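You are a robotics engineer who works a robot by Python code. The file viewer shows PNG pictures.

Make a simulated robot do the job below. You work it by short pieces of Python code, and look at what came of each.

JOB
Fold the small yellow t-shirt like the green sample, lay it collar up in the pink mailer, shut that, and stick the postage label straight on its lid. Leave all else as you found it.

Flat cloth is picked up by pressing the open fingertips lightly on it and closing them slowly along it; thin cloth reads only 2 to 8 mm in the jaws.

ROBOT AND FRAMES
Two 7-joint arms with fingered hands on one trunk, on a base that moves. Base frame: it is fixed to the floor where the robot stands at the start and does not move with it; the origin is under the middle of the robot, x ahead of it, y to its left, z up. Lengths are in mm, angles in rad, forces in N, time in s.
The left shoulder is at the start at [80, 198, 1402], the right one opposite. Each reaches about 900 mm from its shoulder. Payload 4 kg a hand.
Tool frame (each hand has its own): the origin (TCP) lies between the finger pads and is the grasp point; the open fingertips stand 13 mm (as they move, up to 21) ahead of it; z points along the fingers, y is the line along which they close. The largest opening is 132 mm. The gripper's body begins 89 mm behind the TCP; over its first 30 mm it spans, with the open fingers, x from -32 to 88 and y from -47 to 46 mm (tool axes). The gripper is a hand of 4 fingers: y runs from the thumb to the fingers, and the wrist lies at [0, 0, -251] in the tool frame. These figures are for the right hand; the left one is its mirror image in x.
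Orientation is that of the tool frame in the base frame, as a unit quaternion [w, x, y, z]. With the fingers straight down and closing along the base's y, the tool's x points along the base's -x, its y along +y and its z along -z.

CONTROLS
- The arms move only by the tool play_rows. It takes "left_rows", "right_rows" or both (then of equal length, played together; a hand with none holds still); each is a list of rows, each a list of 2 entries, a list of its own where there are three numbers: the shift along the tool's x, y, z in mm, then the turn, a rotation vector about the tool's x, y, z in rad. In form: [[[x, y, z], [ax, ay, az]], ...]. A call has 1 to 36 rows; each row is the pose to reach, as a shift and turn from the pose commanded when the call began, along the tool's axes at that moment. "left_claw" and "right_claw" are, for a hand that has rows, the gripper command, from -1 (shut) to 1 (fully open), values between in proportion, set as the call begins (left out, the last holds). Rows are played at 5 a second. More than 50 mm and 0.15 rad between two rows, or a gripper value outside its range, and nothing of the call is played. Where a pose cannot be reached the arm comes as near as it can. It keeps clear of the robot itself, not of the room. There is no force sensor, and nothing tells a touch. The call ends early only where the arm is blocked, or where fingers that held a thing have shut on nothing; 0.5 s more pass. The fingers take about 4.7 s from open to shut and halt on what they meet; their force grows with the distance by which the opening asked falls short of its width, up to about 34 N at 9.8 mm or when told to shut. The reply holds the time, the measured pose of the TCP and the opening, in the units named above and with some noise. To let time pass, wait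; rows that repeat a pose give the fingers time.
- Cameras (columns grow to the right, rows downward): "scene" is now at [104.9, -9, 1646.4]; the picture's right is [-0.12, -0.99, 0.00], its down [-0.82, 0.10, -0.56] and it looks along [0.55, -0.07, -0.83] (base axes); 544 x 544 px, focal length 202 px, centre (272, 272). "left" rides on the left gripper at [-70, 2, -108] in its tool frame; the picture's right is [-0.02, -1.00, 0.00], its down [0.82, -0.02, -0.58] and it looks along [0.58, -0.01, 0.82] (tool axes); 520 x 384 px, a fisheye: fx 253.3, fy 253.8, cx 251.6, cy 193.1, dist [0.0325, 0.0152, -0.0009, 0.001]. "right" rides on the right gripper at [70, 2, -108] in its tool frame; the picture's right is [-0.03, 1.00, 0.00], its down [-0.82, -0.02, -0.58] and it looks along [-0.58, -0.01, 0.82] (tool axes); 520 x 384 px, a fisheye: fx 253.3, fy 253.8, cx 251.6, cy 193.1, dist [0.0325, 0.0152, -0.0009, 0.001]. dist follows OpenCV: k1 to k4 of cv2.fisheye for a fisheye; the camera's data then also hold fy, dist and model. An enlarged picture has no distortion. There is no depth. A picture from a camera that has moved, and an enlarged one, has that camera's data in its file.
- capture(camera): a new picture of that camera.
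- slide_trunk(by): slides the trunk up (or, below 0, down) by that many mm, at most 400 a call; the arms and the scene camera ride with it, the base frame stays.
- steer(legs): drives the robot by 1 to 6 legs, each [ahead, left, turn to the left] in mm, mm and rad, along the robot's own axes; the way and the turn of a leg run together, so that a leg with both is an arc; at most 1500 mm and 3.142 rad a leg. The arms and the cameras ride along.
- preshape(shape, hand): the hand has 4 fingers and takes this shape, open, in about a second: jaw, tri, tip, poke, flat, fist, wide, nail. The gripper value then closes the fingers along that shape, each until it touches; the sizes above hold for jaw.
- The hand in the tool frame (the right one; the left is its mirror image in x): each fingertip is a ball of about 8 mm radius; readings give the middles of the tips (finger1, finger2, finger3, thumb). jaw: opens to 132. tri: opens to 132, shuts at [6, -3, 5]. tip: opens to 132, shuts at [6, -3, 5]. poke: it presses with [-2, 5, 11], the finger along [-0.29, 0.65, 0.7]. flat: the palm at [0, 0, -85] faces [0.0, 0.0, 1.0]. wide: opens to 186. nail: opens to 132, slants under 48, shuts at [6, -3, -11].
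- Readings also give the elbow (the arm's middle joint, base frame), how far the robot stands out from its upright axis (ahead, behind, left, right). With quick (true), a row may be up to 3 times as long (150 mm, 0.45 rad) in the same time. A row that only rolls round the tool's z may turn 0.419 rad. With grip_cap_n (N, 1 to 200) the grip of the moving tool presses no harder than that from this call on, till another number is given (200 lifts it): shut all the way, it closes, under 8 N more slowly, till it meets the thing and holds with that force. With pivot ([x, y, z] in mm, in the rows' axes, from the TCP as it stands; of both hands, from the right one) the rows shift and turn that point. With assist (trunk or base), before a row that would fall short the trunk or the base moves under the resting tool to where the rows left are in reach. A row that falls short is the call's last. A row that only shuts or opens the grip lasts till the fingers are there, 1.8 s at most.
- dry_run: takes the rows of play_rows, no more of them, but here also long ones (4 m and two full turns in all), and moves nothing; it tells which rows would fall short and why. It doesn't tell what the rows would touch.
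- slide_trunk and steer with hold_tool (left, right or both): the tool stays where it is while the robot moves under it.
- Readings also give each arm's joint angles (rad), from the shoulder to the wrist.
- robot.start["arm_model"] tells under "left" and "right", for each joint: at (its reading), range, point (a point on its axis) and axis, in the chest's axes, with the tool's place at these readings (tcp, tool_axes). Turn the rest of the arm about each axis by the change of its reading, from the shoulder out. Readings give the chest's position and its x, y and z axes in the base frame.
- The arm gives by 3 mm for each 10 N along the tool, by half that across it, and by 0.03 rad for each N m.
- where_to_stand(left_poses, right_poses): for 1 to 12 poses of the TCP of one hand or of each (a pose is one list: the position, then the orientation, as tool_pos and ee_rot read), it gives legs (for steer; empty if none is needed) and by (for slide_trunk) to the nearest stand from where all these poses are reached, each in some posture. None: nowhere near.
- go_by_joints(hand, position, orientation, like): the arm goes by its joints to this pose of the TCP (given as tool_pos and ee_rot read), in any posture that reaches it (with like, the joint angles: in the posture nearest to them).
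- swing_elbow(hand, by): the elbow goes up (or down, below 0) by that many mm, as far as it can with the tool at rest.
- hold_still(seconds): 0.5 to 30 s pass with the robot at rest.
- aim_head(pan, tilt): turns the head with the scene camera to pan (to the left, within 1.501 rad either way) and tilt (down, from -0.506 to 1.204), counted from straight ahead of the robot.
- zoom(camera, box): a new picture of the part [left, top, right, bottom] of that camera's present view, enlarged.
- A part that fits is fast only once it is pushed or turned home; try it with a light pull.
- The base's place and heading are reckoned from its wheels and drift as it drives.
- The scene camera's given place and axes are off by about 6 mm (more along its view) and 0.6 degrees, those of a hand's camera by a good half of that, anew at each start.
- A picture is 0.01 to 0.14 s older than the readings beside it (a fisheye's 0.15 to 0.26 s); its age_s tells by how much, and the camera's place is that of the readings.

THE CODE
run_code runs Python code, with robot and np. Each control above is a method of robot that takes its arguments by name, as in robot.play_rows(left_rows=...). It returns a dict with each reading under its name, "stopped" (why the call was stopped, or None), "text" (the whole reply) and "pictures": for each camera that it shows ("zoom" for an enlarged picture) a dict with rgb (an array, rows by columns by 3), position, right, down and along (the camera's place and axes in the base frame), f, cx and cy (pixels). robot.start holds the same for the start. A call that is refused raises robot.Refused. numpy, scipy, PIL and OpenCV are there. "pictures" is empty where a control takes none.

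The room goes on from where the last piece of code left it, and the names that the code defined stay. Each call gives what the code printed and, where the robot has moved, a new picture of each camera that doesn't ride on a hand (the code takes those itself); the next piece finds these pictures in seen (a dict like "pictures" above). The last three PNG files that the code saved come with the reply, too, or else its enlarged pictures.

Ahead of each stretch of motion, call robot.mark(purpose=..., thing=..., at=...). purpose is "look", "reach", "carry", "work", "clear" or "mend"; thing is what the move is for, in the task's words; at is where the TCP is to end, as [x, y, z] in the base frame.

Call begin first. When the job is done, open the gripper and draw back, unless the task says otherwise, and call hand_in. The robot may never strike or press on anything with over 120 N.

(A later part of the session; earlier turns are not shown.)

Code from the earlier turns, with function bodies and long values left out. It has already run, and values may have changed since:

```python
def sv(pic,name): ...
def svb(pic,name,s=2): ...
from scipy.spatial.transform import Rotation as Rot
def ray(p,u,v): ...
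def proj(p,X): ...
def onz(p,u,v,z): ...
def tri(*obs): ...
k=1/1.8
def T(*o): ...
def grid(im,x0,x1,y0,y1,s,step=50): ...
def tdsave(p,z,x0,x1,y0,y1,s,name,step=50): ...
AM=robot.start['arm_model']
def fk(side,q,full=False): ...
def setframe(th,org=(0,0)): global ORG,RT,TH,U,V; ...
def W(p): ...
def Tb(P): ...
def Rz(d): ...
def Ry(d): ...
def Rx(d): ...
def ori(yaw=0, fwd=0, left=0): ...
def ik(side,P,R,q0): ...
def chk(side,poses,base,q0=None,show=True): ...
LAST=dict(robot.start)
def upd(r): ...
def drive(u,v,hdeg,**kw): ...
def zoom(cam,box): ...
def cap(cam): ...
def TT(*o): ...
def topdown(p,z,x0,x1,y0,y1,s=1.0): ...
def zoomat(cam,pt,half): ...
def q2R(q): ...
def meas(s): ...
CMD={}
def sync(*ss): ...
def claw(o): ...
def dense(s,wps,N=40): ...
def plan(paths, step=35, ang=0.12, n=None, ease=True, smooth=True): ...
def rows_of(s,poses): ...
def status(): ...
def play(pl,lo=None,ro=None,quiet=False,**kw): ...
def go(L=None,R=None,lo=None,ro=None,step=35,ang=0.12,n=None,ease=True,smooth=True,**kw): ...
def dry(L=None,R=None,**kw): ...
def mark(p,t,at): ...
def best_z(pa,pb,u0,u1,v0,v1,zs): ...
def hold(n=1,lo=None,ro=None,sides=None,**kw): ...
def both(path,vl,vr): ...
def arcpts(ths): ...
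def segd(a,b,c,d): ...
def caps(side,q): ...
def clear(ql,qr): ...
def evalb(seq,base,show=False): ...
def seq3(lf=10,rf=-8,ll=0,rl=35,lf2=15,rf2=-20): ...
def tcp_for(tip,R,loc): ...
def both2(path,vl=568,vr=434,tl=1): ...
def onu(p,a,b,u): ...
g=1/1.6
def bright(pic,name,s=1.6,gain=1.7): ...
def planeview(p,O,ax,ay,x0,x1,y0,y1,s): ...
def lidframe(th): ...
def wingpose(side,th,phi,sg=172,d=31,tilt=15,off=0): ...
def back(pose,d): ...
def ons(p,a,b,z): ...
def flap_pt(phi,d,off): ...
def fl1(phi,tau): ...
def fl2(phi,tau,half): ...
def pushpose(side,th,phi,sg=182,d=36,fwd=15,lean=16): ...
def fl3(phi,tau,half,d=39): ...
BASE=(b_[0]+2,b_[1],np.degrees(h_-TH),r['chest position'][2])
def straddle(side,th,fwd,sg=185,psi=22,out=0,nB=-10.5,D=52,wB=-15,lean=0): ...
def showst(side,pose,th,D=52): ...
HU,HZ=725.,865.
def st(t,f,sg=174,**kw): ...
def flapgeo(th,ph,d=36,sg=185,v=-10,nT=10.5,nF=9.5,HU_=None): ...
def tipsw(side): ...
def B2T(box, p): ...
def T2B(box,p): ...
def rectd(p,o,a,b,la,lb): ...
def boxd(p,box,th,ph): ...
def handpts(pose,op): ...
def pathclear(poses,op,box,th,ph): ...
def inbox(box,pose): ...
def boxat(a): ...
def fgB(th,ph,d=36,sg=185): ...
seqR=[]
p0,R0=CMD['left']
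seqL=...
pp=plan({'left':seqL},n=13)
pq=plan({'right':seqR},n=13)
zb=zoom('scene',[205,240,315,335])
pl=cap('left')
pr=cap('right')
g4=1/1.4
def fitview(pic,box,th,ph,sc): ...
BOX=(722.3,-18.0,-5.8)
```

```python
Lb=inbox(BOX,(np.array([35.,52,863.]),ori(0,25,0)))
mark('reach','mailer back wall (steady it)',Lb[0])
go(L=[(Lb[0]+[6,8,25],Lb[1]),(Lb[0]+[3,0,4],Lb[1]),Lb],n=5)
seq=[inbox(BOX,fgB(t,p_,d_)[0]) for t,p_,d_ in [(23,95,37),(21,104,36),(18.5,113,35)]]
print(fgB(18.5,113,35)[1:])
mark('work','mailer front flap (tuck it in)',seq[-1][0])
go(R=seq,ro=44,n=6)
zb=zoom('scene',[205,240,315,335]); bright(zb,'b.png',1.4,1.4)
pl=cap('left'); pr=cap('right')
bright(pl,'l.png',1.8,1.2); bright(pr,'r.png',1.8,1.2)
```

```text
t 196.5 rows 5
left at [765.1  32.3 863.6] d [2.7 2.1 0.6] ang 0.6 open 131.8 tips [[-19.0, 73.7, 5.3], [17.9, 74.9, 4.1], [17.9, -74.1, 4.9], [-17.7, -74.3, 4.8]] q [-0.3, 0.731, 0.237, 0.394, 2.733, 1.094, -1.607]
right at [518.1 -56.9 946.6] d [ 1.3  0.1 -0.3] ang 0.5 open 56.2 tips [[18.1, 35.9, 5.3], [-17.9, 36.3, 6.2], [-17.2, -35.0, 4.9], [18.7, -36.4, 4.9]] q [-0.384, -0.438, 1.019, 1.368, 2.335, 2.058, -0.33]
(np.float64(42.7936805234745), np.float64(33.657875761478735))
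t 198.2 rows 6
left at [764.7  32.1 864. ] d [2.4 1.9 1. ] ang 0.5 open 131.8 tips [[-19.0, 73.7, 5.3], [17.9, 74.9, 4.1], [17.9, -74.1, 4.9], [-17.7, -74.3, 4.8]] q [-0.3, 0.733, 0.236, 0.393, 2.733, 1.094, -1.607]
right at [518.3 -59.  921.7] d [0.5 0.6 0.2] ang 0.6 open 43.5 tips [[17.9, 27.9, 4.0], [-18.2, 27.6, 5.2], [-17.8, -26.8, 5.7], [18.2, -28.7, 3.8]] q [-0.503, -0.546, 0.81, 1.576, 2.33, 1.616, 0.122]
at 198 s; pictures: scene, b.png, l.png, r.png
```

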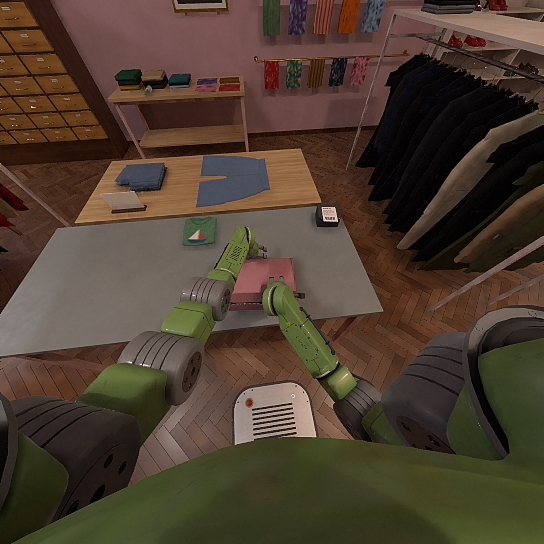

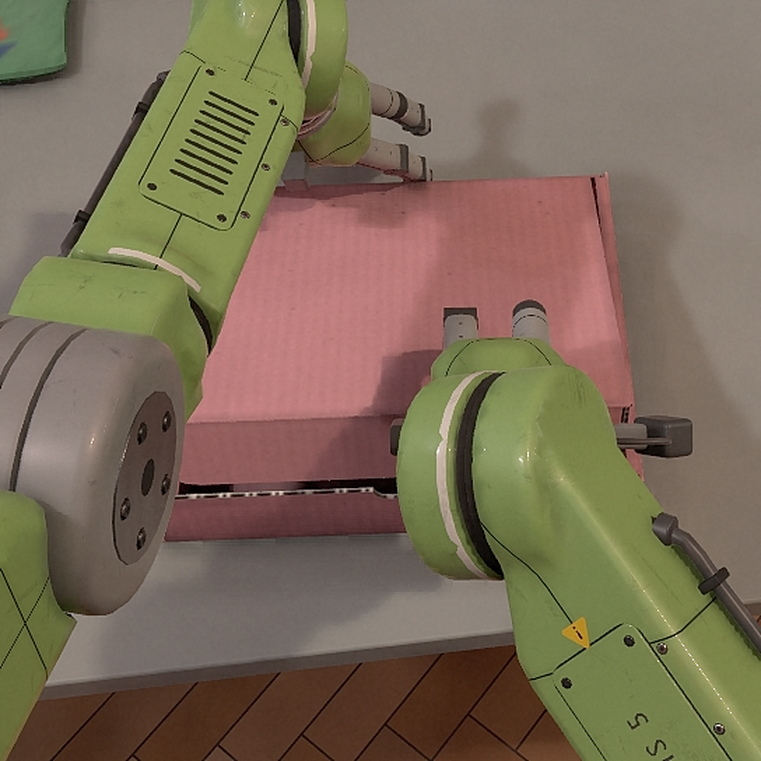

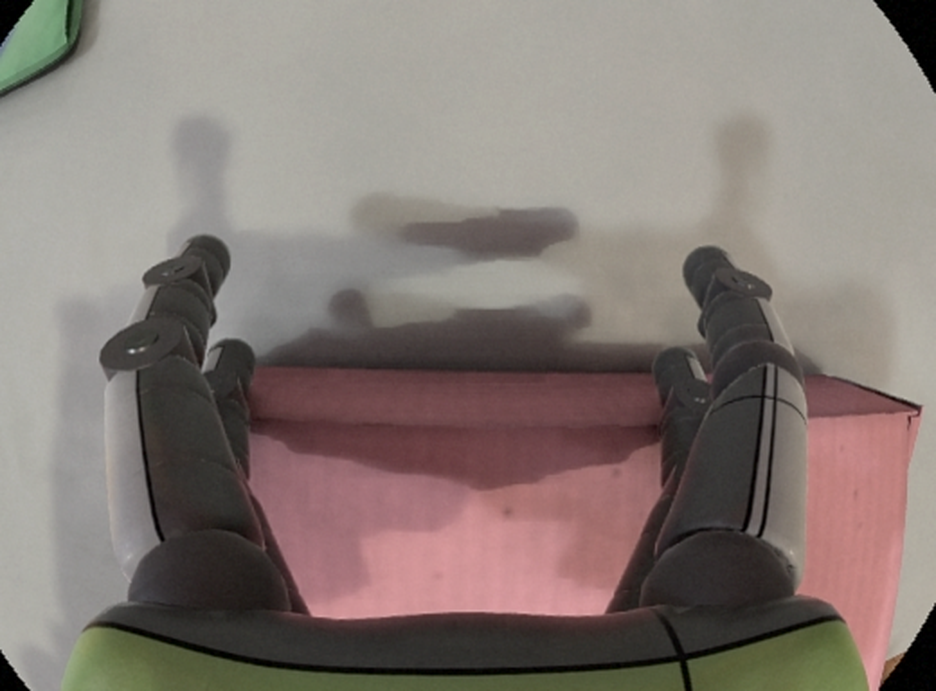

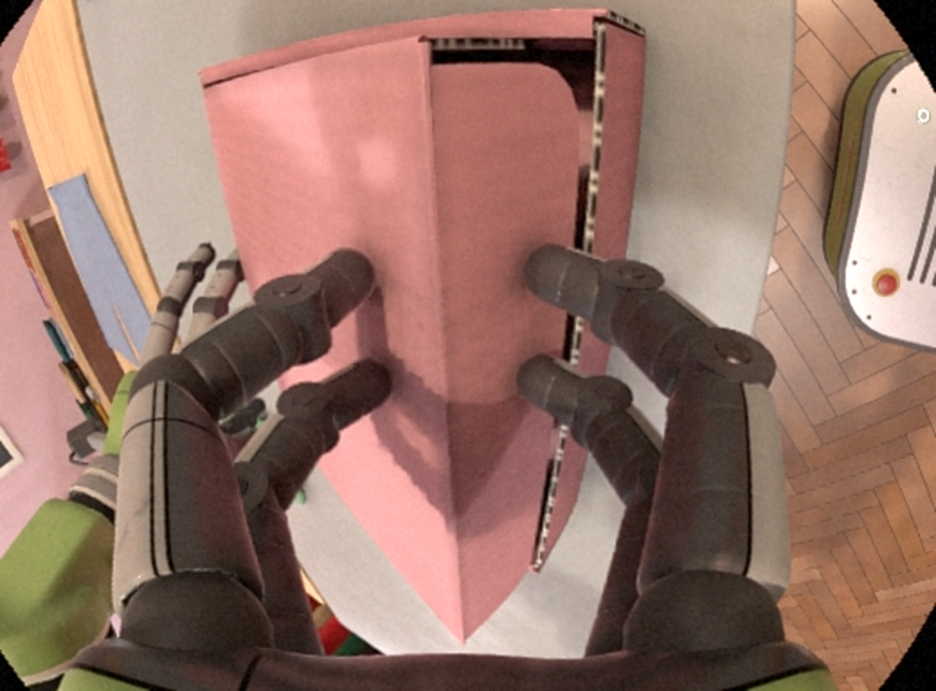

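```python
print('R cam RR',ons(pr,199*k,73*k,865),'FR',ons(pr,604*k,10*k,865),'FL',ons(pr,538*k,571*k,865),'front mid',ons(pr,594*k,180*k,865))
print('L cam RR',ons(pl,922*k,407*k,865),'rear edge',ons(pl,260*k,418*k,865),ons(pl,650*k,424*k,865))
print('scene front',ons(zb,180*g4,497*g4,866),ons(zb,370*g4,490*g4,866),'RR',ons(zb,608*g4,174*g4,866),'hinge',ons(zb,285*g4,185*g4,866))
print('flap edge tri',TT((pr,560*k,420*k),(zb,340*g4,479*g4)))
zr=zoom('right',[220,0,380,120]); bright(zr,'r.png',1.6,1.2)
```

```text
R cam RR [ 724.7 -164.1  865. ] FR [ 489.6 -143.3  865. ] FL [517.7 156.5 865. ] front mid [495.2 -89.8 865. ]
L cam RR [ 719.3 -168.2  865. ] rear edge [742.   93.9 865. ] [731.3 -26.3 865. ]
scene front [515.6 125.8 866. ] [506.2  13.9 866. ] RR [ 722.3 -169.2  866. ] hinge [740.3  51.9 866. ]
flap edge tri (array([517.7,  31.1, 851.7]), [4.3, 4.3])
at 198 s; pictures: r.png
```

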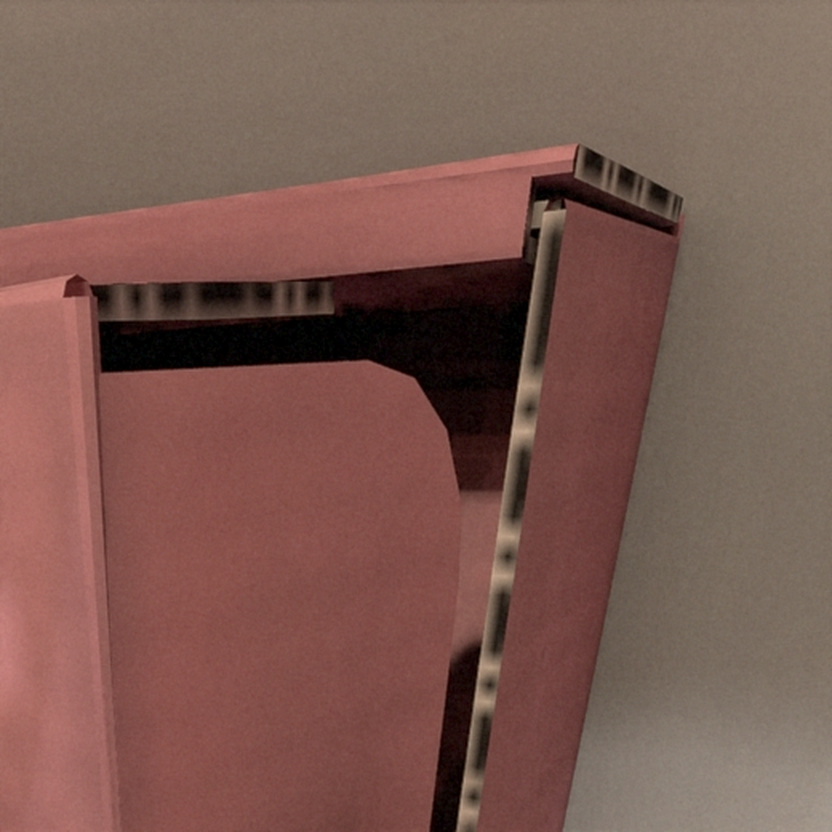

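```python
BOX=(733.0,-19.0,-5.4)
wall=[T2B(BOX,ons(zr,x*g,y*g,865)) for x,y in [(553,215),(505,570),(470,825)]]; print('wall top',np.array(wall))
for z in (930,935,940): print('crease',z,T2B(BOX,ons(zr,97*g,300*g,z)),T2B(BOX,ons(zr,112*g,825*g,z)),'model u',-np.sqrt(226**2-(z-865)**2))
for z in (872,877,882,887): print('edge',z,T2B(BOX,ons(zr,459*g,520*g,z)),T2B(BOX,ons(zr,437*g,825*g,z)),'scene',T2B(BOX,ons(zb,240*g4,484*g4,z)),T2B(BOX,ons(zb,340*g4,479*g4,z)))
print('scene wall',T2B(BOX,ons(zb,240*g4,494*g4,865)),T2B(BOX,ons(zb,340*g4,491*g4,865)))
print('tips',np.array([T2B(BOX,t) for t in tipsw('right')]))
print('left tips',np.array([T2B(BOX,t) for t in tipsw('left')]))
```

```text
wall top [[-230.2 -141.5  865. ]
 [-230.5 -106.3  865. ]
 [-230.7  -72.1  865. ]]
crease 930 [-214.9 -133.9  930. ] [-213.   -91.2  930. ] model u -216.45091822397058
crease 935 [-218.6 -133.6  935. ] [-216.7  -93.6  935. ] model u -214.88601629701267
crease 940 [-222.2 -133.3  940. ] [-220.5  -96.   940. ] model u -213.1924013655271
edge 872 [-226.  -112.7  872. ] [-228.  -74.  872.] scene [-225.6   87.8  872. ] [-224.1   28.8  872. ]
edge 877 [-227.7 -113.3  877. ] [-229.6  -76.   877. ] scene [-228.    86.9  877. ] [-226.5   28.4  877. ]
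edge 882 [-229.4 -113.9  882. ] [-231.3  -78.   882. ] scene [-230.4   86.1  882. ] [-228.9   28.   882. ]
edge 887 [-231.1 -114.5  887. ] [-232.9  -80.   887. ] scene [-232.8   85.3  887. ] [-231.3   27.6  887. ]
scene wall [-228.7   88.5  865. ] [-228.6   29.2  865. ]
tips [[-231.4  -77.5  902.9]
 [-229.9  -41.4  902.2]
 [-184.3  -42.7  931.8]
 [-184.3  -78.7  934.3]]
left tips [[ 46.1 127.6 867.4]
 [ 12.2 128.7 852.8]
 [ 12.8 -20.3 851.9]
 [ 45.  -20.4 867. ]]
at 198 s; pictures: none, as the robot has not moved
```

```python
VP=-60
for a in [(17.3,96,33),(17.3,108,34),(15,106,33),(12.3,104,31)]:
    P,o,fw=fgB(*a,sg=197); print(a,inbox(BOX,P)[0],o,fw)
print(CMD['right'][0])
P,o,fw=fgB(17.2,108,34,sg=197); P=inbox(BOX,(P[0]+[1.5,0,0],P[1]))
go(R=[P],ro=round(o),n=3)
pr=cap('right'); zr=zoom('right',[220,0,380,120]); bright(zr,'r.png',1.6,1.2)
zb=zoom('scene',[205,240,315,335]); bright(zb,'b.png',1.4,1.4); bright(pr,'l.png',1.8,1.2)
```

```text
(17.3, 96, 33) [517.2 -58.9 921.8] 40.466549279779215 34.39775606135632
(17.3, 108, 34) [520.  -59.1 919.6] 37.41211351916128 41.675985230369555
(15, 106, 33) [517.5 -58.9 911.9] 37.42030796615675 42.07520568198434
(12.3, 104, 31) [515.1 -58.7 903.3] 36.745457746309086 42.08144389932777
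[517.7 -59.5 921.5]
t 199.3 rows 3
left at [764.7  32.1 864.1] d [2.4 1.9 1.1] ang 0.6 open 131.5 tips [[-19.0, 73.7, 5.3], [17.9, 74.9, 4.1], [17.9, -74.1, 4.9], [-17.7, -74.3, 4.8]] q [-0.3, 0.733, 0.236, 0.393, 2.733, 1.094, -1.607]
right at [521.5 -59.4 919.3] d [ 0.1 -0.1  0.1] ang 0.8 open 37.5 tips [[17.8, 25.0, 4.4], [-17.9, 24.4, 4.4], [-18.9, -24.2, 4.8], [19.0, -25.8, 5.4]] q [-0.555, -0.579, 0.726, 1.628, 2.283, 1.415, 0.298]
at 199 s; pictures: scene, r.png, b.png, l.png
```

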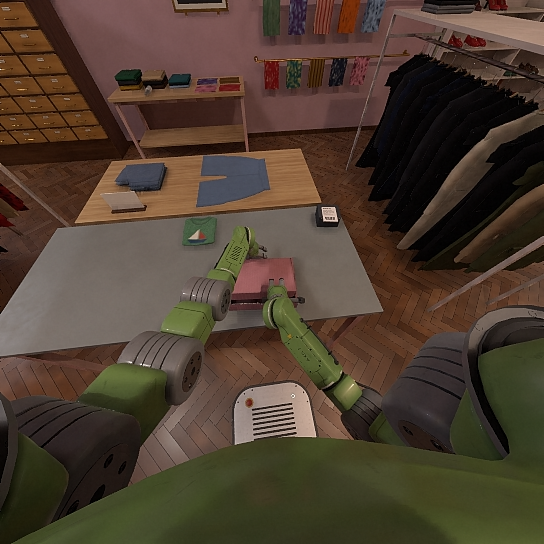

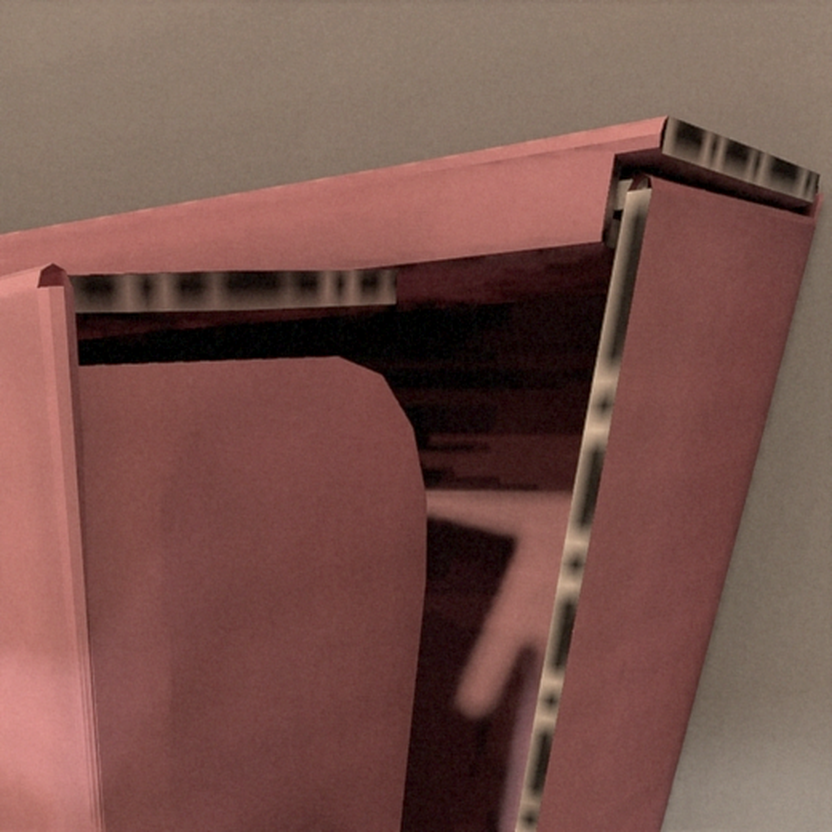

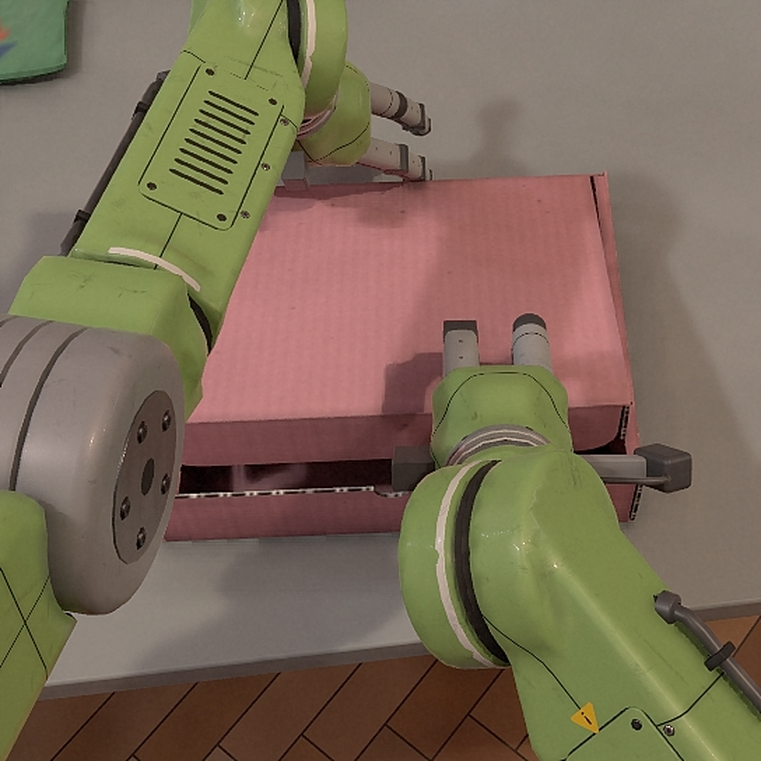

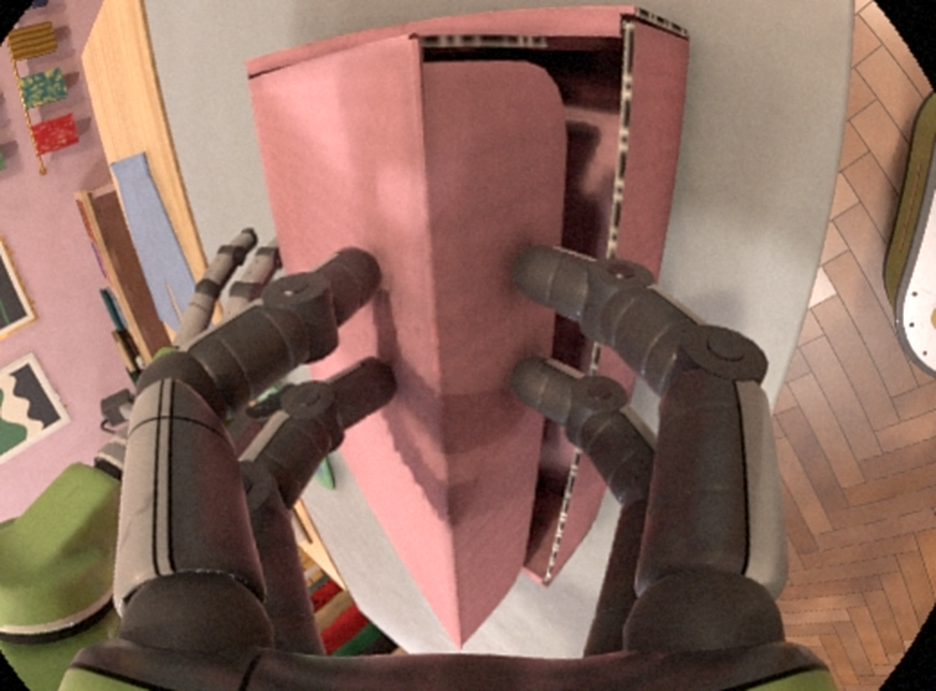

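```python
def thumbpose(th,fw,sg=197,nT=10.5,op=37,du=1.5):
    s,n=lidframe(th); T=np.array([du,VP,HZ])+s*sg-n*nT; R=ori(90,fw,0)
    return inbox(BOX,(tcp_for(T,R,[0,-(op/2+8),5]),R))
seq=[thumbpose(*a) for a in [(15,42),(12.3,41),(9.5,32),(6,22),(2.5,16),(0.2,14)]]
pp=plan({'right':seq},n=9)
for P in pp['right']:
    print(np.round(P[0]),'finger',np.round(T2B(BOX,P[0]+P[1]@np.array([0,26.5,5]))),'thumb',np.round(T2B(BOX,P[0]+P[1]@np.array([0,-26.5,5]))))
evalb([(CMD['left'],p) for p in seq],BASE,True)
mark('work','mailer lid (shut it)',seq[-1][0])
play(pp)
pr=cap('right'); zr=zoom('right',[220,0,380,120]); bright(zr,'r.png',1.6,1.2)
zb=zoom('scene',[205,240,315,335]); bright(zb,'b.png',1.4,1.4); bright(pr,'l.png',1.8,1.2)
```

```text
[518. -59. 909.] finger [-227.  -60.  888.] thumb [-187.  -60.  923.]
[515. -59. 901.] finger [-231.  -60.  881.] thumb [-190.  -60.  914.]
[513. -58. 900.] finger [-234.  -60.  880.] thumb [-191.  -60.  911.]
[512. -58. 897.] finger [-237.  -60.  879.] thumb [-191.  -60.  907.]
[510. -58. 895.] finger [-239.  -60.  878.] thumb [-192.  -60.  903.]
[509. -58. 892.] finger [-242.  -60.  877.] thumb [-193.  -60.  898.]
[508. -58. 887.] finger [-244.  -60.  874.] thumb [-194.  -60.  892.]
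[507. -58. 882.] finger [-246.  -60.  869.] thumb [-195.  -60.  884.]
[506. -58. 875.] finger [-247.  -60.  863.] thumb [-195.  -60.  876.]
[762.4  30.2 863. ] [519.2 -59.1 912.1] err 0 0 clear 74 -0.30 0.68 0.28 0.42 2.73 1.12 -1.63 | -0.57 -0.59 0.71 1.63 2.29 1.38 0.32
[762.4  30.2 863. ] [516.3 -58.8 903.6] err 0 0 clear 76 -0.30 0.68 0.28 0.42 2.73 1.12 -1.63 | -0.57 -0.59 0.70 1.62 2.30 1.38 0.32
[762.4  30.2 863. ] [512.1 -58.4 898.1] err 0 0 clear 63 -0.30 0.68 0.28 0.42 2.73 1.12 -1.63 | -0.51 -0.55 0.77 1.56 2.37 1.57 0.14
[762.4  30.2 863. ] [508.6 -58.1 890.7] err 0 0 clear 52 -0.30 0.68 0.28 0.42 2.73 1.12 -1.63 | -0.45 -0.47 0.83 1.45 2.40 1.78 -0.03
[762.4  30.2 863. ] [506.6 -57.9 881.6] err 0 0 clear 49 -0.30 0.68 0.28 0.42 2.73 1.12 -1.63 | -0.41 -0.41 0.85 1.36 2.41 1.88 -0.11
[762.4  30.2 863. ] [506.  -57.8 874.6] err 0 0 clear 49 -0.30 0.68 0.28 0.42 2.73 1.12 -1.63 | -0.40 -0.39 0.84 1.32 2.42 1.90 -0.13
t 201.6 rows 9
left at [764.8  32.2 863.8] d [2.4 2.  0.8] ang 0.6 open 131.2 tips [[-19.0, 73.7, 5.3], [17.9, 74.9, 4.1], [17.9, -74.1, 4.9], [-17.7, -74.3, 4.8]] q [-0.302, 0.73, 0.239, 0.394, 2.731, 1.096, -1.607]
right at [507.1 -57.7 875.7] d [1.2 0.2 1.1] ang 0.8 open 37.3 tips [[18.4, 26.1, 5.4], [-18.1, 26.0, 4.4], [-17.8, -26.7, 6.1], [19.0, -26.3, 4.6]] q [-0.391, -0.377, 0.838, 1.323, 2.421, 1.902, -0.129]
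at 202 s; pictures: scene, r.png, b.png, l.png
```

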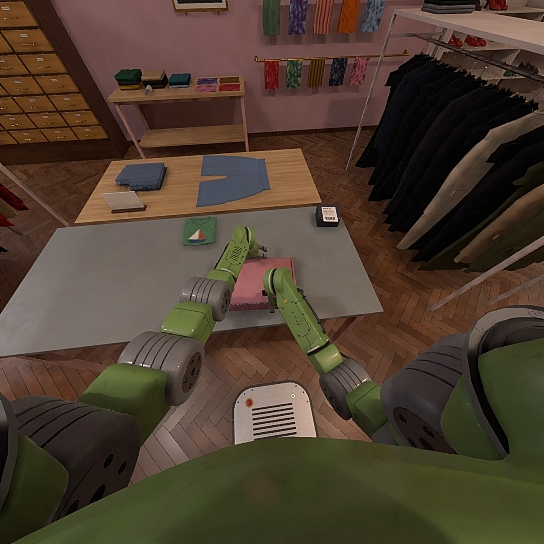

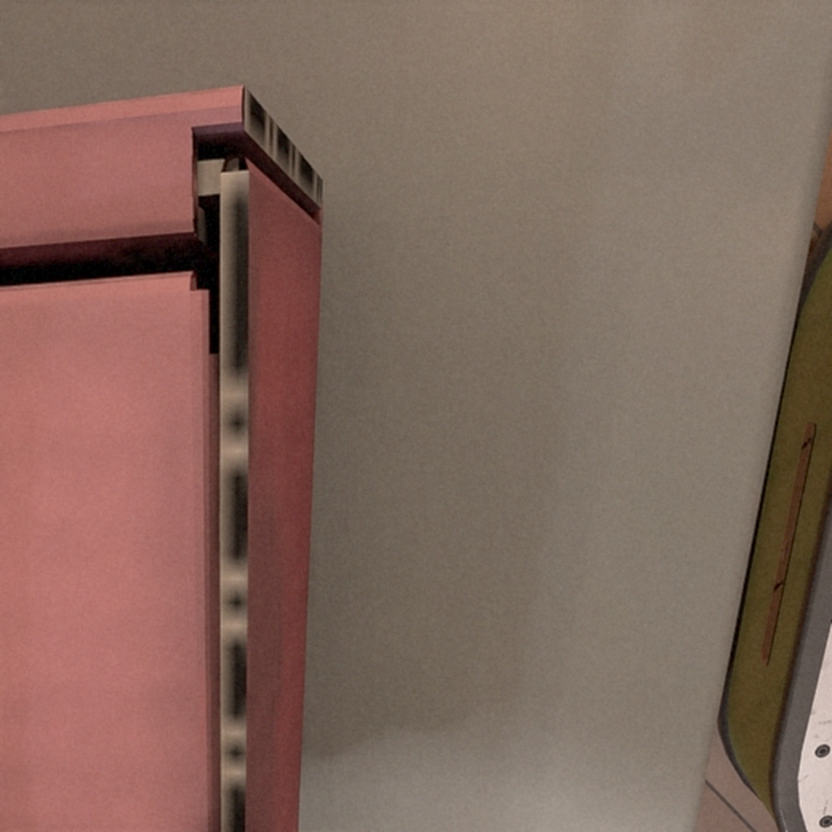

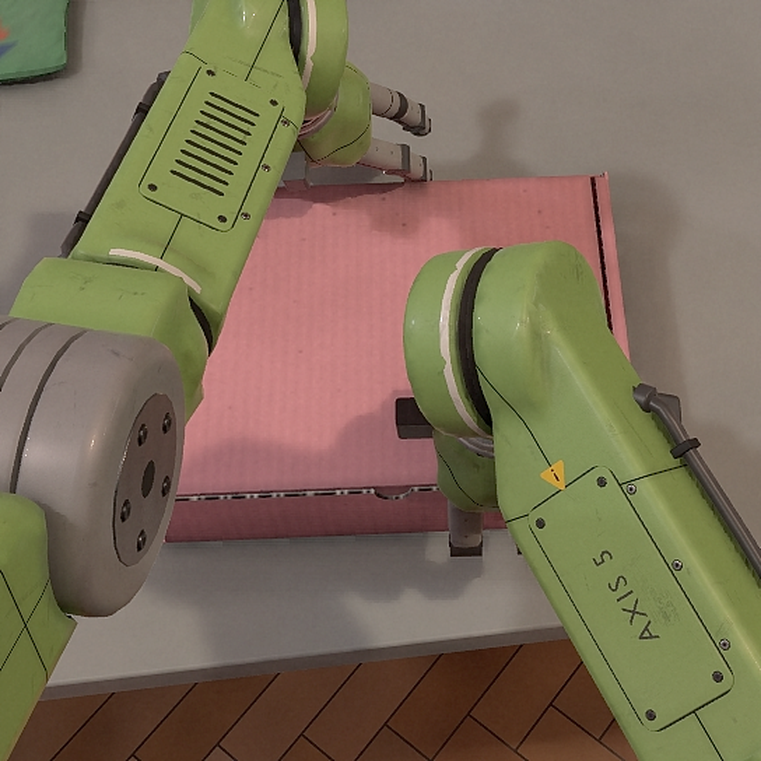

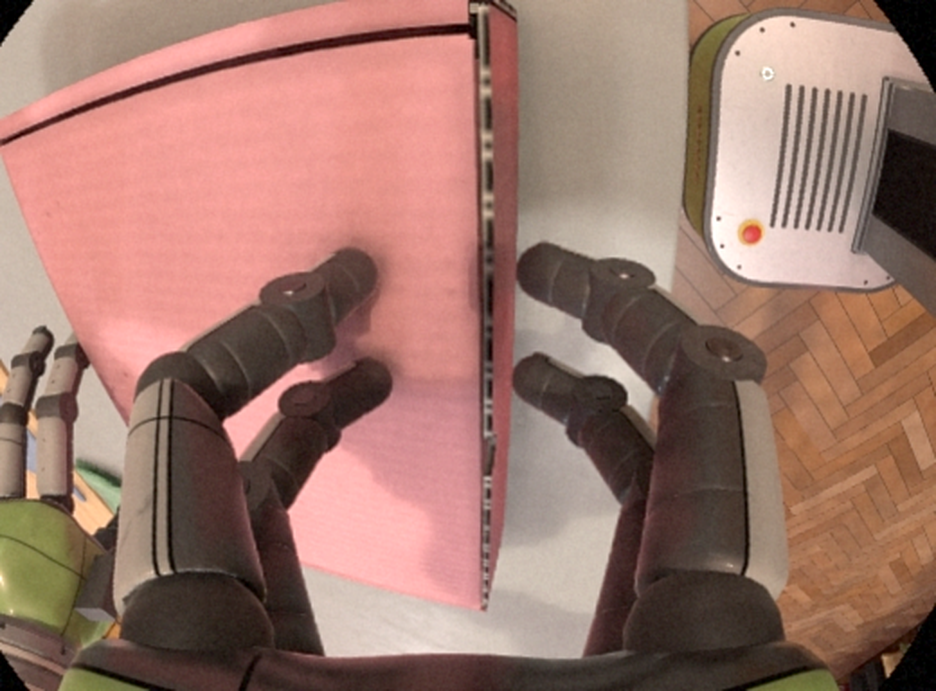

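```python
p,R=CMD['right']
mark('work','mailer lid (press home)',p+[0,0,-3.5])
go(R=[(p+[0,0,-3.5],R)],n=2)
zr=zoom('right',[220,0,380,120]); bright(zr,'r.png',1.4,1.2)
```

```text
t 202.4 rows 2
left at [764.8  32.3 863.9] d [2.4 2.1 0.9] ang 0.6 open 131.5 tips [[-19.0, 73.7, 5.3], [17.9, 74.9, 4.1], [17.0, -74.5, 5.0], [-17.7, -74.3, 4.8]] q [-0.3, 0.73, 0.239, 0.394, 2.733, 1.096, -1.607]
right at [507.2 -57.5 871.9] d [1.2 0.3 0.8] ang 0.8 open 37.5 tips [[18.4, 26.1, 5.4], [-18.1, 26.0, 4.4], [-17.8, -26.7, 6.1], [19.0, -26.3, 4.6]] q [-0.389, -0.372, 0.827, 1.319, 2.428, 1.888, -0.12]
at 202 s; pictures: scene, r.png
```

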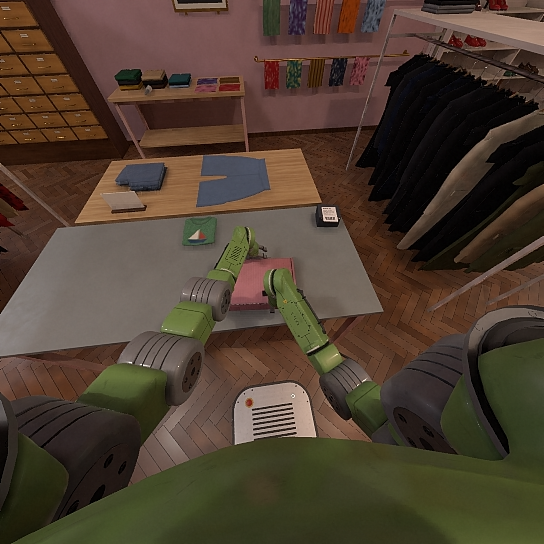

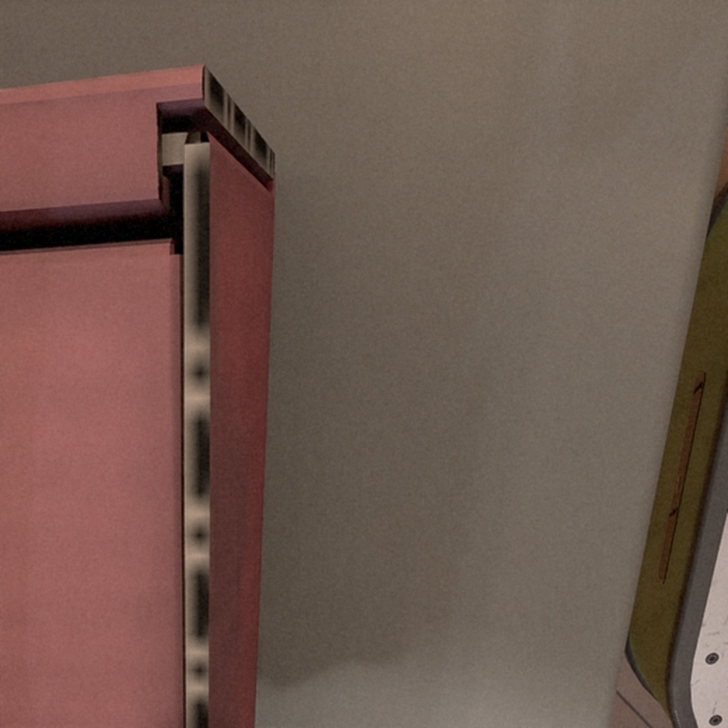

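```python
p,R=CMD['right']
go(R=[(p+[0,0,-2.5],R)],n=2)
zr0=zoom('right',[220,0,380,120]); bright(zr0,'r0.png',1.4,1.2)
p,R=CMD['right']; pL,RL_=CMD['left']
mark('clear','mailer',p+[0,0,40])
pl_=plan({'left':[(pL+[4,5,50],RL_),(np.array([700,130,990.]),ori(0,22,0)),(np.array([560,300,1040.]),ori(0,18,0))]})
n_=len(pl_['left']); print(n_)
pr_=plan({'right':[(p+[0,0,40],R)]},n=6)['right']; pr_=pr_+[pr_[-1]]*(n_-6)
play({'left':pl_['left'],'right':pr_},lo=30)
pr=cap('right'); bright(pr,'l.png',1.8,1.2)
zb=zoom('scene',[205,240,315,335]); bright(zb,'b.png',1.4,1.4)
```

```text
t 203.3 rows 2
left at [764.7  32.3 864. ] d [2.3 2.1 1. ] ang 0.6 open 131.8 tips [[-19.0, 73.7, 5.3], [17.8, 75.5, 6.1], [18.1, -74.1, 4.5], [-17.7, -74.3, 4.8]] q [-0.302, 0.73, 0.239, 0.394, 2.731, 1.096, -1.607]
right at [507.2 -57.5 869.9] d [1.2 0.3 1.3] ang 0.8 open 38.1 tips [[18.4, 26.1, 5.4], [-18.1, 26.0, 4.4], [-17.8, -27.6, 4.4], [19.0, -26.3, 4.6]] q [-0.391, -0.372, 0.822, 1.319, 2.431, 1.878, -0.115]
14
t 207.3 rows 14
left at [ 558.9  299.7 1039.9] d [-1.1 -0.3 -0.1] ang 0.6 open 28.9 tips [[-17.1, 23.1, 5.3], [18.1, 22.1, 4.6], [17.9, -23.5, 4.7], [-18.3, -23.1, 4.7]] q [0.243, -0.485, 1.466, 1.066, 2.463, 2.155, -2.529]
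right at [507.4 -57.1 908.1] d [ 1.4  0.7 -0.5] ang 0.7 open 38.1 tips [[18.4, 26.1, 5.4], [-18.1, 26.0, 4.4], [-17.8, -27.6, 4.4], [19.0, -26.3, 4.6]] q [-0.389, -0.379, 0.878, 1.368, 2.356, 2.025, -0.202]
at 207 s; pictures: scene, r0.png, l.png, b.png
```

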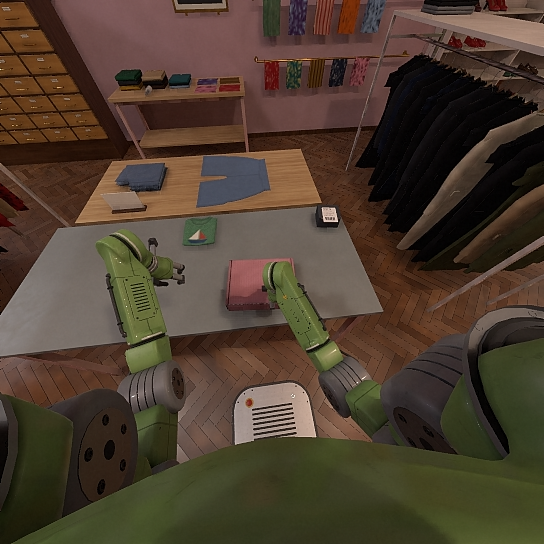

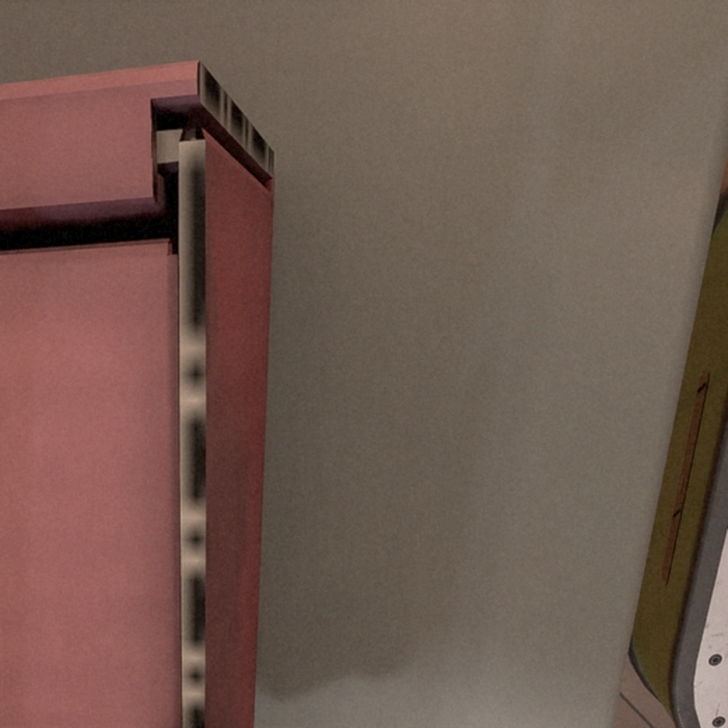

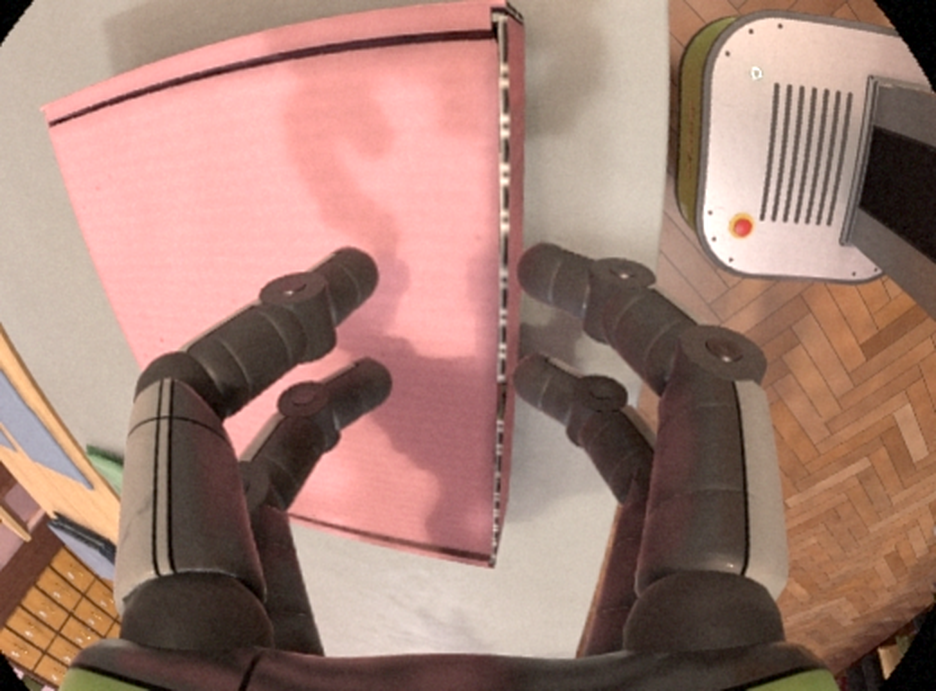

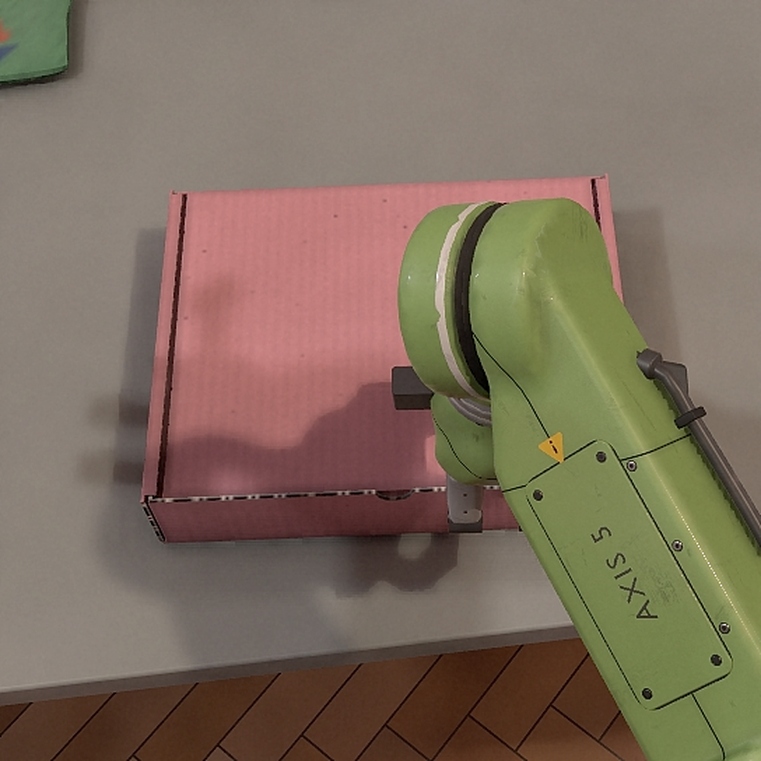

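```python
zd1=zoom('scene',[310,198,345,233]); bright(zd1,'d.png',1.8,1.5)
pl=cap('left'); bright(pl,'l.png',1.8,1.2)
print(zd1['rgb'].shape, Tb(zd1['position']))
```

```text
(544, 544, 3) [ 146.2    3.9 1628.2]
at 207 s; pictures: d.png, l.png
```

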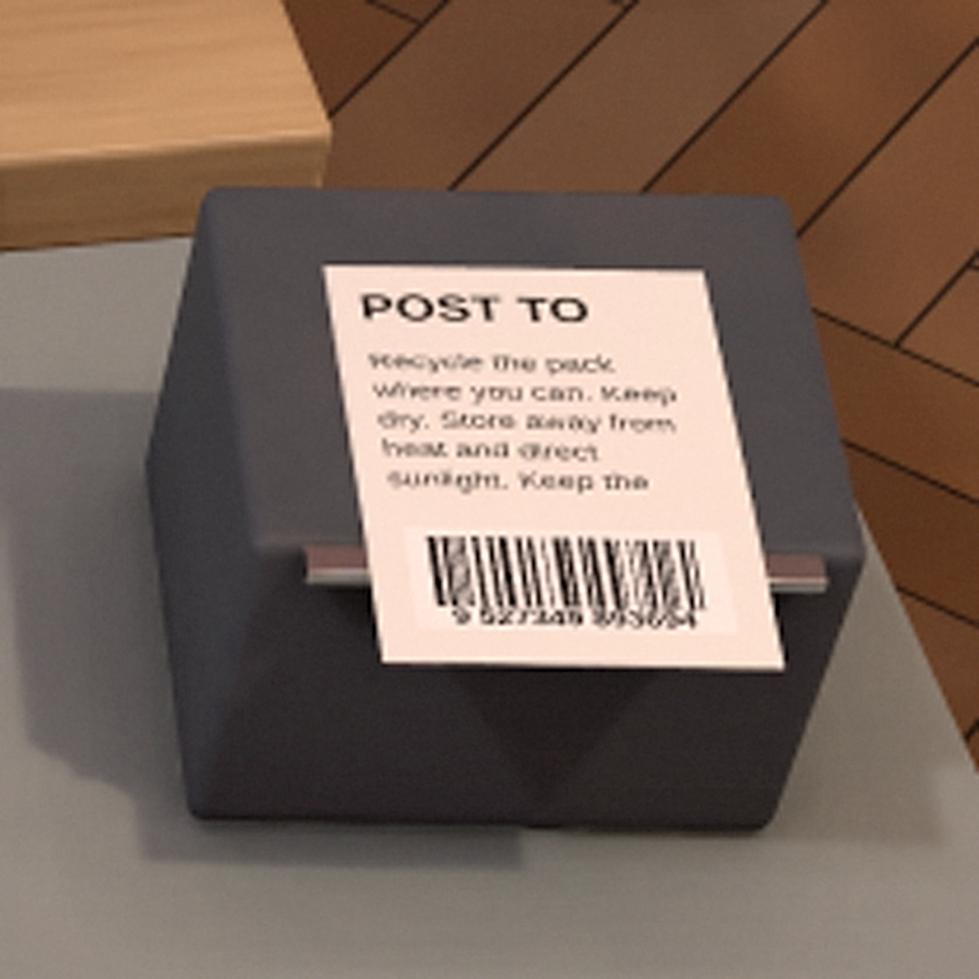

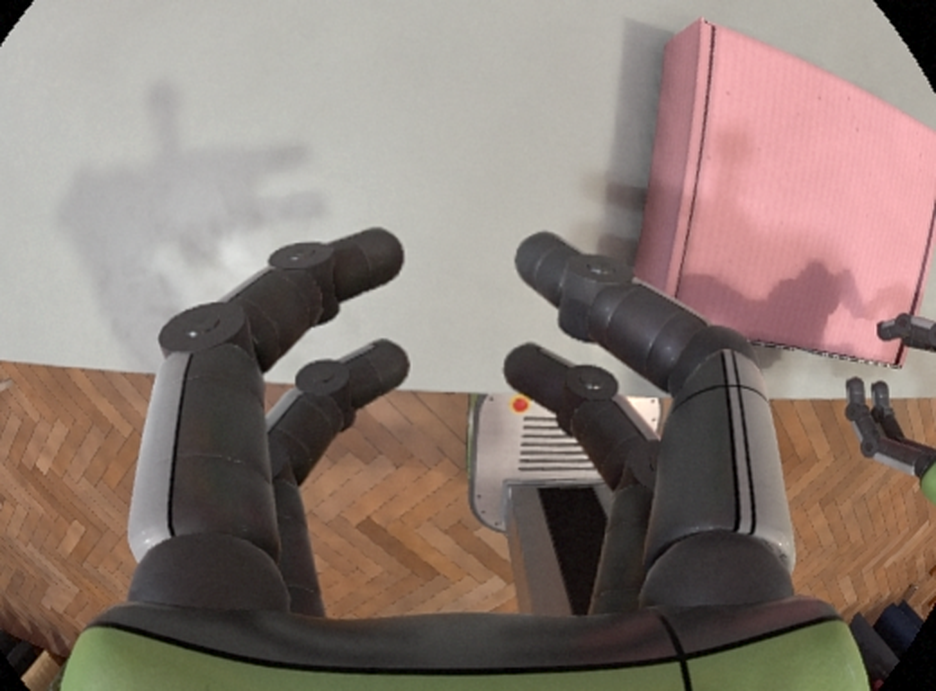

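```python
bL=ons(zd1,190*k,821*k,802); bR=ons(zd1,772*k,829*k,802); bB=ons(zd1,145*k,465*k,802); print('base',bL,bR,bB)
for z in (880,890,900,910):
    print(z,'top FL',ons(zd1,253*k,548*k,z),'FR',ons(zd1,866*k,556*k,z),'BL',ons(zd1,203*k,187*k,z))
    print('   label',[ons(zd1,x*k,y*k,z)[:2] for x,y in [(384,661),(785,668),(704,271),(323,265)]],'bar',ons(zd1,307*k,572*k,z)[:2],ons(zd1,828*k,580*k,z)[:2])
print('box',ons(zb,141*g4,499*g4,866),ons(zb,171*g4,191*g4,866),ons(zb,608*g4,174*g4,866))
print(robot.start['arm_model']['right'].keys())
```

```text
base [ 974.2 -361.5  802. ] [ 957.1 -480.4  802. ] [1082.7 -378.8  802. ]
880 top FL [ 968.1 -357.8  880. ] FR [ 951.2 -475.7  880. ] BL [1076.1 -375.2  880. ]
   label [array([ 933.9, -374.6]), array([ 922.5, -450.4]), array([1037.7, -469.7]), array([1049. , -393.3])] bar [ 960.1 -366.4] [ 945.5 -466.2]
890 top FL [ 957.1 -352.9  890. ] FR [ 940.4 -469.3  890. ] BL [1063.6 -370.1  890. ]
   label [array([ 923.3, -369.6]), array([ 912.1, -444.4]), array([1025.8, -463.3]), array([1036.9, -388. ])] bar [ 949.2 -361.5] [ 934.8 -460. ]
900 top FL [ 946.1 -348.1  900. ] FR [ 929.7 -462.9  900. ] BL [1051.2 -365.   900. ]
   label [array([ 912.8, -364.5]), array([ 901.8, -438.3]), array([1013.8, -457. ]), array([1024.9, -382.7])] bar [ 938.4 -356.5] [ 924.1 -453.7]
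910 top FL [ 935.1 -343.3  910. ] FR [ 918.9 -456.5  910. ] BL [1038.8 -360.   910. ]
   label [array([ 902.3, -359.5]), array([ 891.4, -432.2]), array([1001.9, -450.7]), array([1012.8, -377.4])] bar [ 927.5 -351.6] [ 913.4 -447.4]
box [518.  149.8 866. ] [746.3 130.4 866. ] [ 724. -169.  866.]
dict_keys(['at', 'range', 'point', 'axis', 'slides', 'tcp', 'tool_axes'])
at 207 s; pictures: none, as the robot has not moved
```

```python
A=AM['right']; ax=np.array(A['axis']); print(A['at']); print(np.array(A['point'])); 
for j6 in (-0.6,-0.3,0,0.3,0.6):
    q=np.array(A['at'],float); Rm=Rot.from_rotvec(ax[5]*(j6-q[5])).as_matrix() if 'Rot' in globals() else None
    if Rm is None:
        from scipy.spatial.transform import Rotation as Rot
        Rm=Rot.from_rotvec(ax[5]*(j6-q[5])).as_matrix()
    print(j6,np.degrees(np.arccos(np.clip(ax[4]@(Rm@ax[6]),-1,1))))
print(LAST['stands out'],LAST['trunk travel left (down, up)'],LAST['chest position'],Tb(list(LAST['robot x, y, heading'][:2])+[0]))
```

```text
[-0.12514, -0.99222, 1.62298, 1.42925, 1.85005, 2.85641, 0.40439]
[[  79.  -197.5  100.2]
 [  79.  -197.5    0.2]
 [ -60.4 -215.1  -91.8]
 [  66.8 -199.1 -206. ]
 [ 169.1 -186.2 -191.9]
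 [ 350.8 -163.4  -94.2]
 [ 350.9 -163.4 -164.2]]
-0.6 29.66638619136361
-0.3 14.886811805663957
0 0.5329614685590865
0.3 14.874203766275494
0.6 29.653884875018424
[570.0, 280.0, 350.0, 290.0] [-791.0, 49.0] [44.0, 2.8, 1383.9] [43.9 11.6  0. ]
at 207 s; pictures: none, as the robot has not moved
```

```python
DY=-8.8
G0=np.array([944,-416,877.]); eu=Rz(DY)@np.array([1,0,0.]); ez=np.array([0,0,1.])
def lab(G,pitch,yaw): 
    R=Rz(yaw)@ori(90,90-pitch,0); return (tcp_for(G,R,[0,0,5]),R)
BOX=(732.8,-19.0,-4.7)
def seqs():
    GP=B2T(BOX,[-159,0,885])
    return [lab(G0-70*eu+12*ez,14,DY),lab(G0,12,DY),lab(G0+12*eu+30*ez,35,DY),lab(G0+35*eu+85*ez,48,DY),lab((G0+GP)/2+[0,0,110],48,-7),lab(GP+[0,0,70],50,BOX[2]),lab(GP,52,BOX[2])]
Lpress=inbox(BOX,(np.array([-80,0,879.]),ori(0,0,0)))
def score(base,show=False):
    bu,bv,bh,cz=base; q=np.array([-0.2,0.3,0.3,1.0,2.6,0.7,0.0]); me=0; m6=9; j2=9; j5=0; ez_=1e9; q4=9; j1=0
    for P,R in seqs():
        q,e,a=ik('right',Rz(-bh)@(P-[bu,bv,cz]),Rz(-bh)@R,q); el=Rz(bh)@fk('right',q,True)[2][3]+[bu,bv,cz]
        me=max(me,e+a); m6=min(m6,abs(q[5])); j2=min(j2,q[1]); j5=max(j5,abs(q[4])); ez_=min(ez_,el[2]); q4=min(q4,q[3]); j1=min(j1,q[0])
        if show: print(np.round(P),'err %.0f'%(e+a),' '.join('%.2f'%x for x in q),'elbow',np.round(el))
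    ql,e,a=ik('left',Rz(-bh)@(Lpress[0]-[bu,bv,cz]),Rz(-bh)@Lpress[1],np.array(LAST['left_joint angles']))
    return me,m6,j2,j5,ez_,q4,j1,e+a,clear(ql,q)
for bu in (60,110,160):
  for bv in (-60,-140):
    for cz in (1150,1220,1300):
        print((bu,bv,cz),'err %.0f min|j6| %.2f minj2 %.2f maxj5 %.2f elbow z %.0f minq4 %.2f minj1 %.2f | left err %.0f clear %.0f'%score((bu,bv,0,cz)))
```

```text
(60, -60, 1150) err 137 min|j6| 0.32 minj2 0.64 maxj5 2.84 elbow z 879 minq4 0.05 minj1 -0.80 | left err 0 clear -35
(60, -60, 1220) err 134 min|j6| 0.02 minj2 0.23 maxj5 2.84 elbow z 1047 minq4 0.05 minj1 -0.83 | left err 0 clear -46
(60, -60, 1300) err 126 min|j6| 0.13 minj2 0.40 maxj5 2.84 elbow z 1086 minq4 0.05 minj1 -0.86 | left err 0 clear -70
(60, -140, 1150) err 104 min|j6| 0.38 minj2 0.31 maxj5 2.81 elbow z 889 minq4 0.05 minj1 -0.92 | left err 0 clear -29
(60, -140, 1220) err 102 min|j6| 0.14 minj2 0.33 maxj5 2.84 elbow z 948 minq4 0.05 minj1 -0.94 | left err 0 clear -39
(60, -140, 1300) err 220 min|j6| 0.18 minj2 0.49 maxj5 2.47 elbow z 1023 minq4 0.05 minj1 -0.45 | left err 0 clear -50
(110, -60, 1150) err 10 min|j6| 0.53 minj2 -0.09 maxj5 2.84 elbow z 853 minq4 0.72 minj1 -0.88 | left err 0 clear -61
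(110, -60, 1220) err 7 min|j6| 0.03 minj2 -0.07 maxj5 2.84 elbow z 912 minq4 0.05 minj1 -0.88 | left err 0 clear -59
(110, -60, 1300) err 11 min|j6| 0.16 minj2 -0.02 maxj5 2.84 elbow z 974 minq4 0.05 minj1 -0.88 | left err 0 clear -54
(110, -140, 1150) err 0 min|j6| 0.52 minj2 -0.06 maxj5 2.84 elbow z 866 minq4 0.51 minj1 -1.00 | left err 0 clear -93
(110, -140, 1220) err 0 min|j6| 0.29 minj2 -0.06 maxj5 2.82 elbow z 924 minq4 0.50 minj1 -1.00 | left err 0 clear -92
(110, -140, 1300) err 245 min|j6| 0.10 minj2 0.21 maxj5 2.69 elbow z 998 minq4 0.05 minj1 -0.47 | left err 0 clear -30
(160, -60, 1150) err 12 min|j6| 0.68 minj2 -0.27 maxj5 2.84 elbow z 834 minq4 1.16 minj1 -1.00 | left err 3 clear -56
(160, -60, 1220) err 119 min|j6| 0.12 minj2 -1.13 maxj5 1.38 elbow z 979 minq4 0.05 minj1 -0.30 | left err 0 clear 37
(160, -60, 1300) err 10 min|j6| 0.19 minj2 -0.20 maxj5 2.84 elbow z 965 minq4 0.05 minj1 -1.00 | left err 0 clear -48
(160, -140, 1150) err 0 min|j6| 0.68 minj2 -0.05 maxj5 2.84 elbow z 850 minq4 1.19 minj1 -1.11 | left err 16 clear -83
(160, -140, 1220) err 0 min|j6| 0.38 minj2 -0.22 maxj5 2.84 elbow z 909 minq4 0.70 minj1 -1.11 | left err 0 clear -89
(160, -140, 1300) err 0 min|j6| 0.13 minj2 -0.08 maxj5 2.83 elbow z 982 minq4 0.87 minj1 -1.11 | left err 0 clear -87
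at 207 s; pictures: none, as the robot has not moved
```

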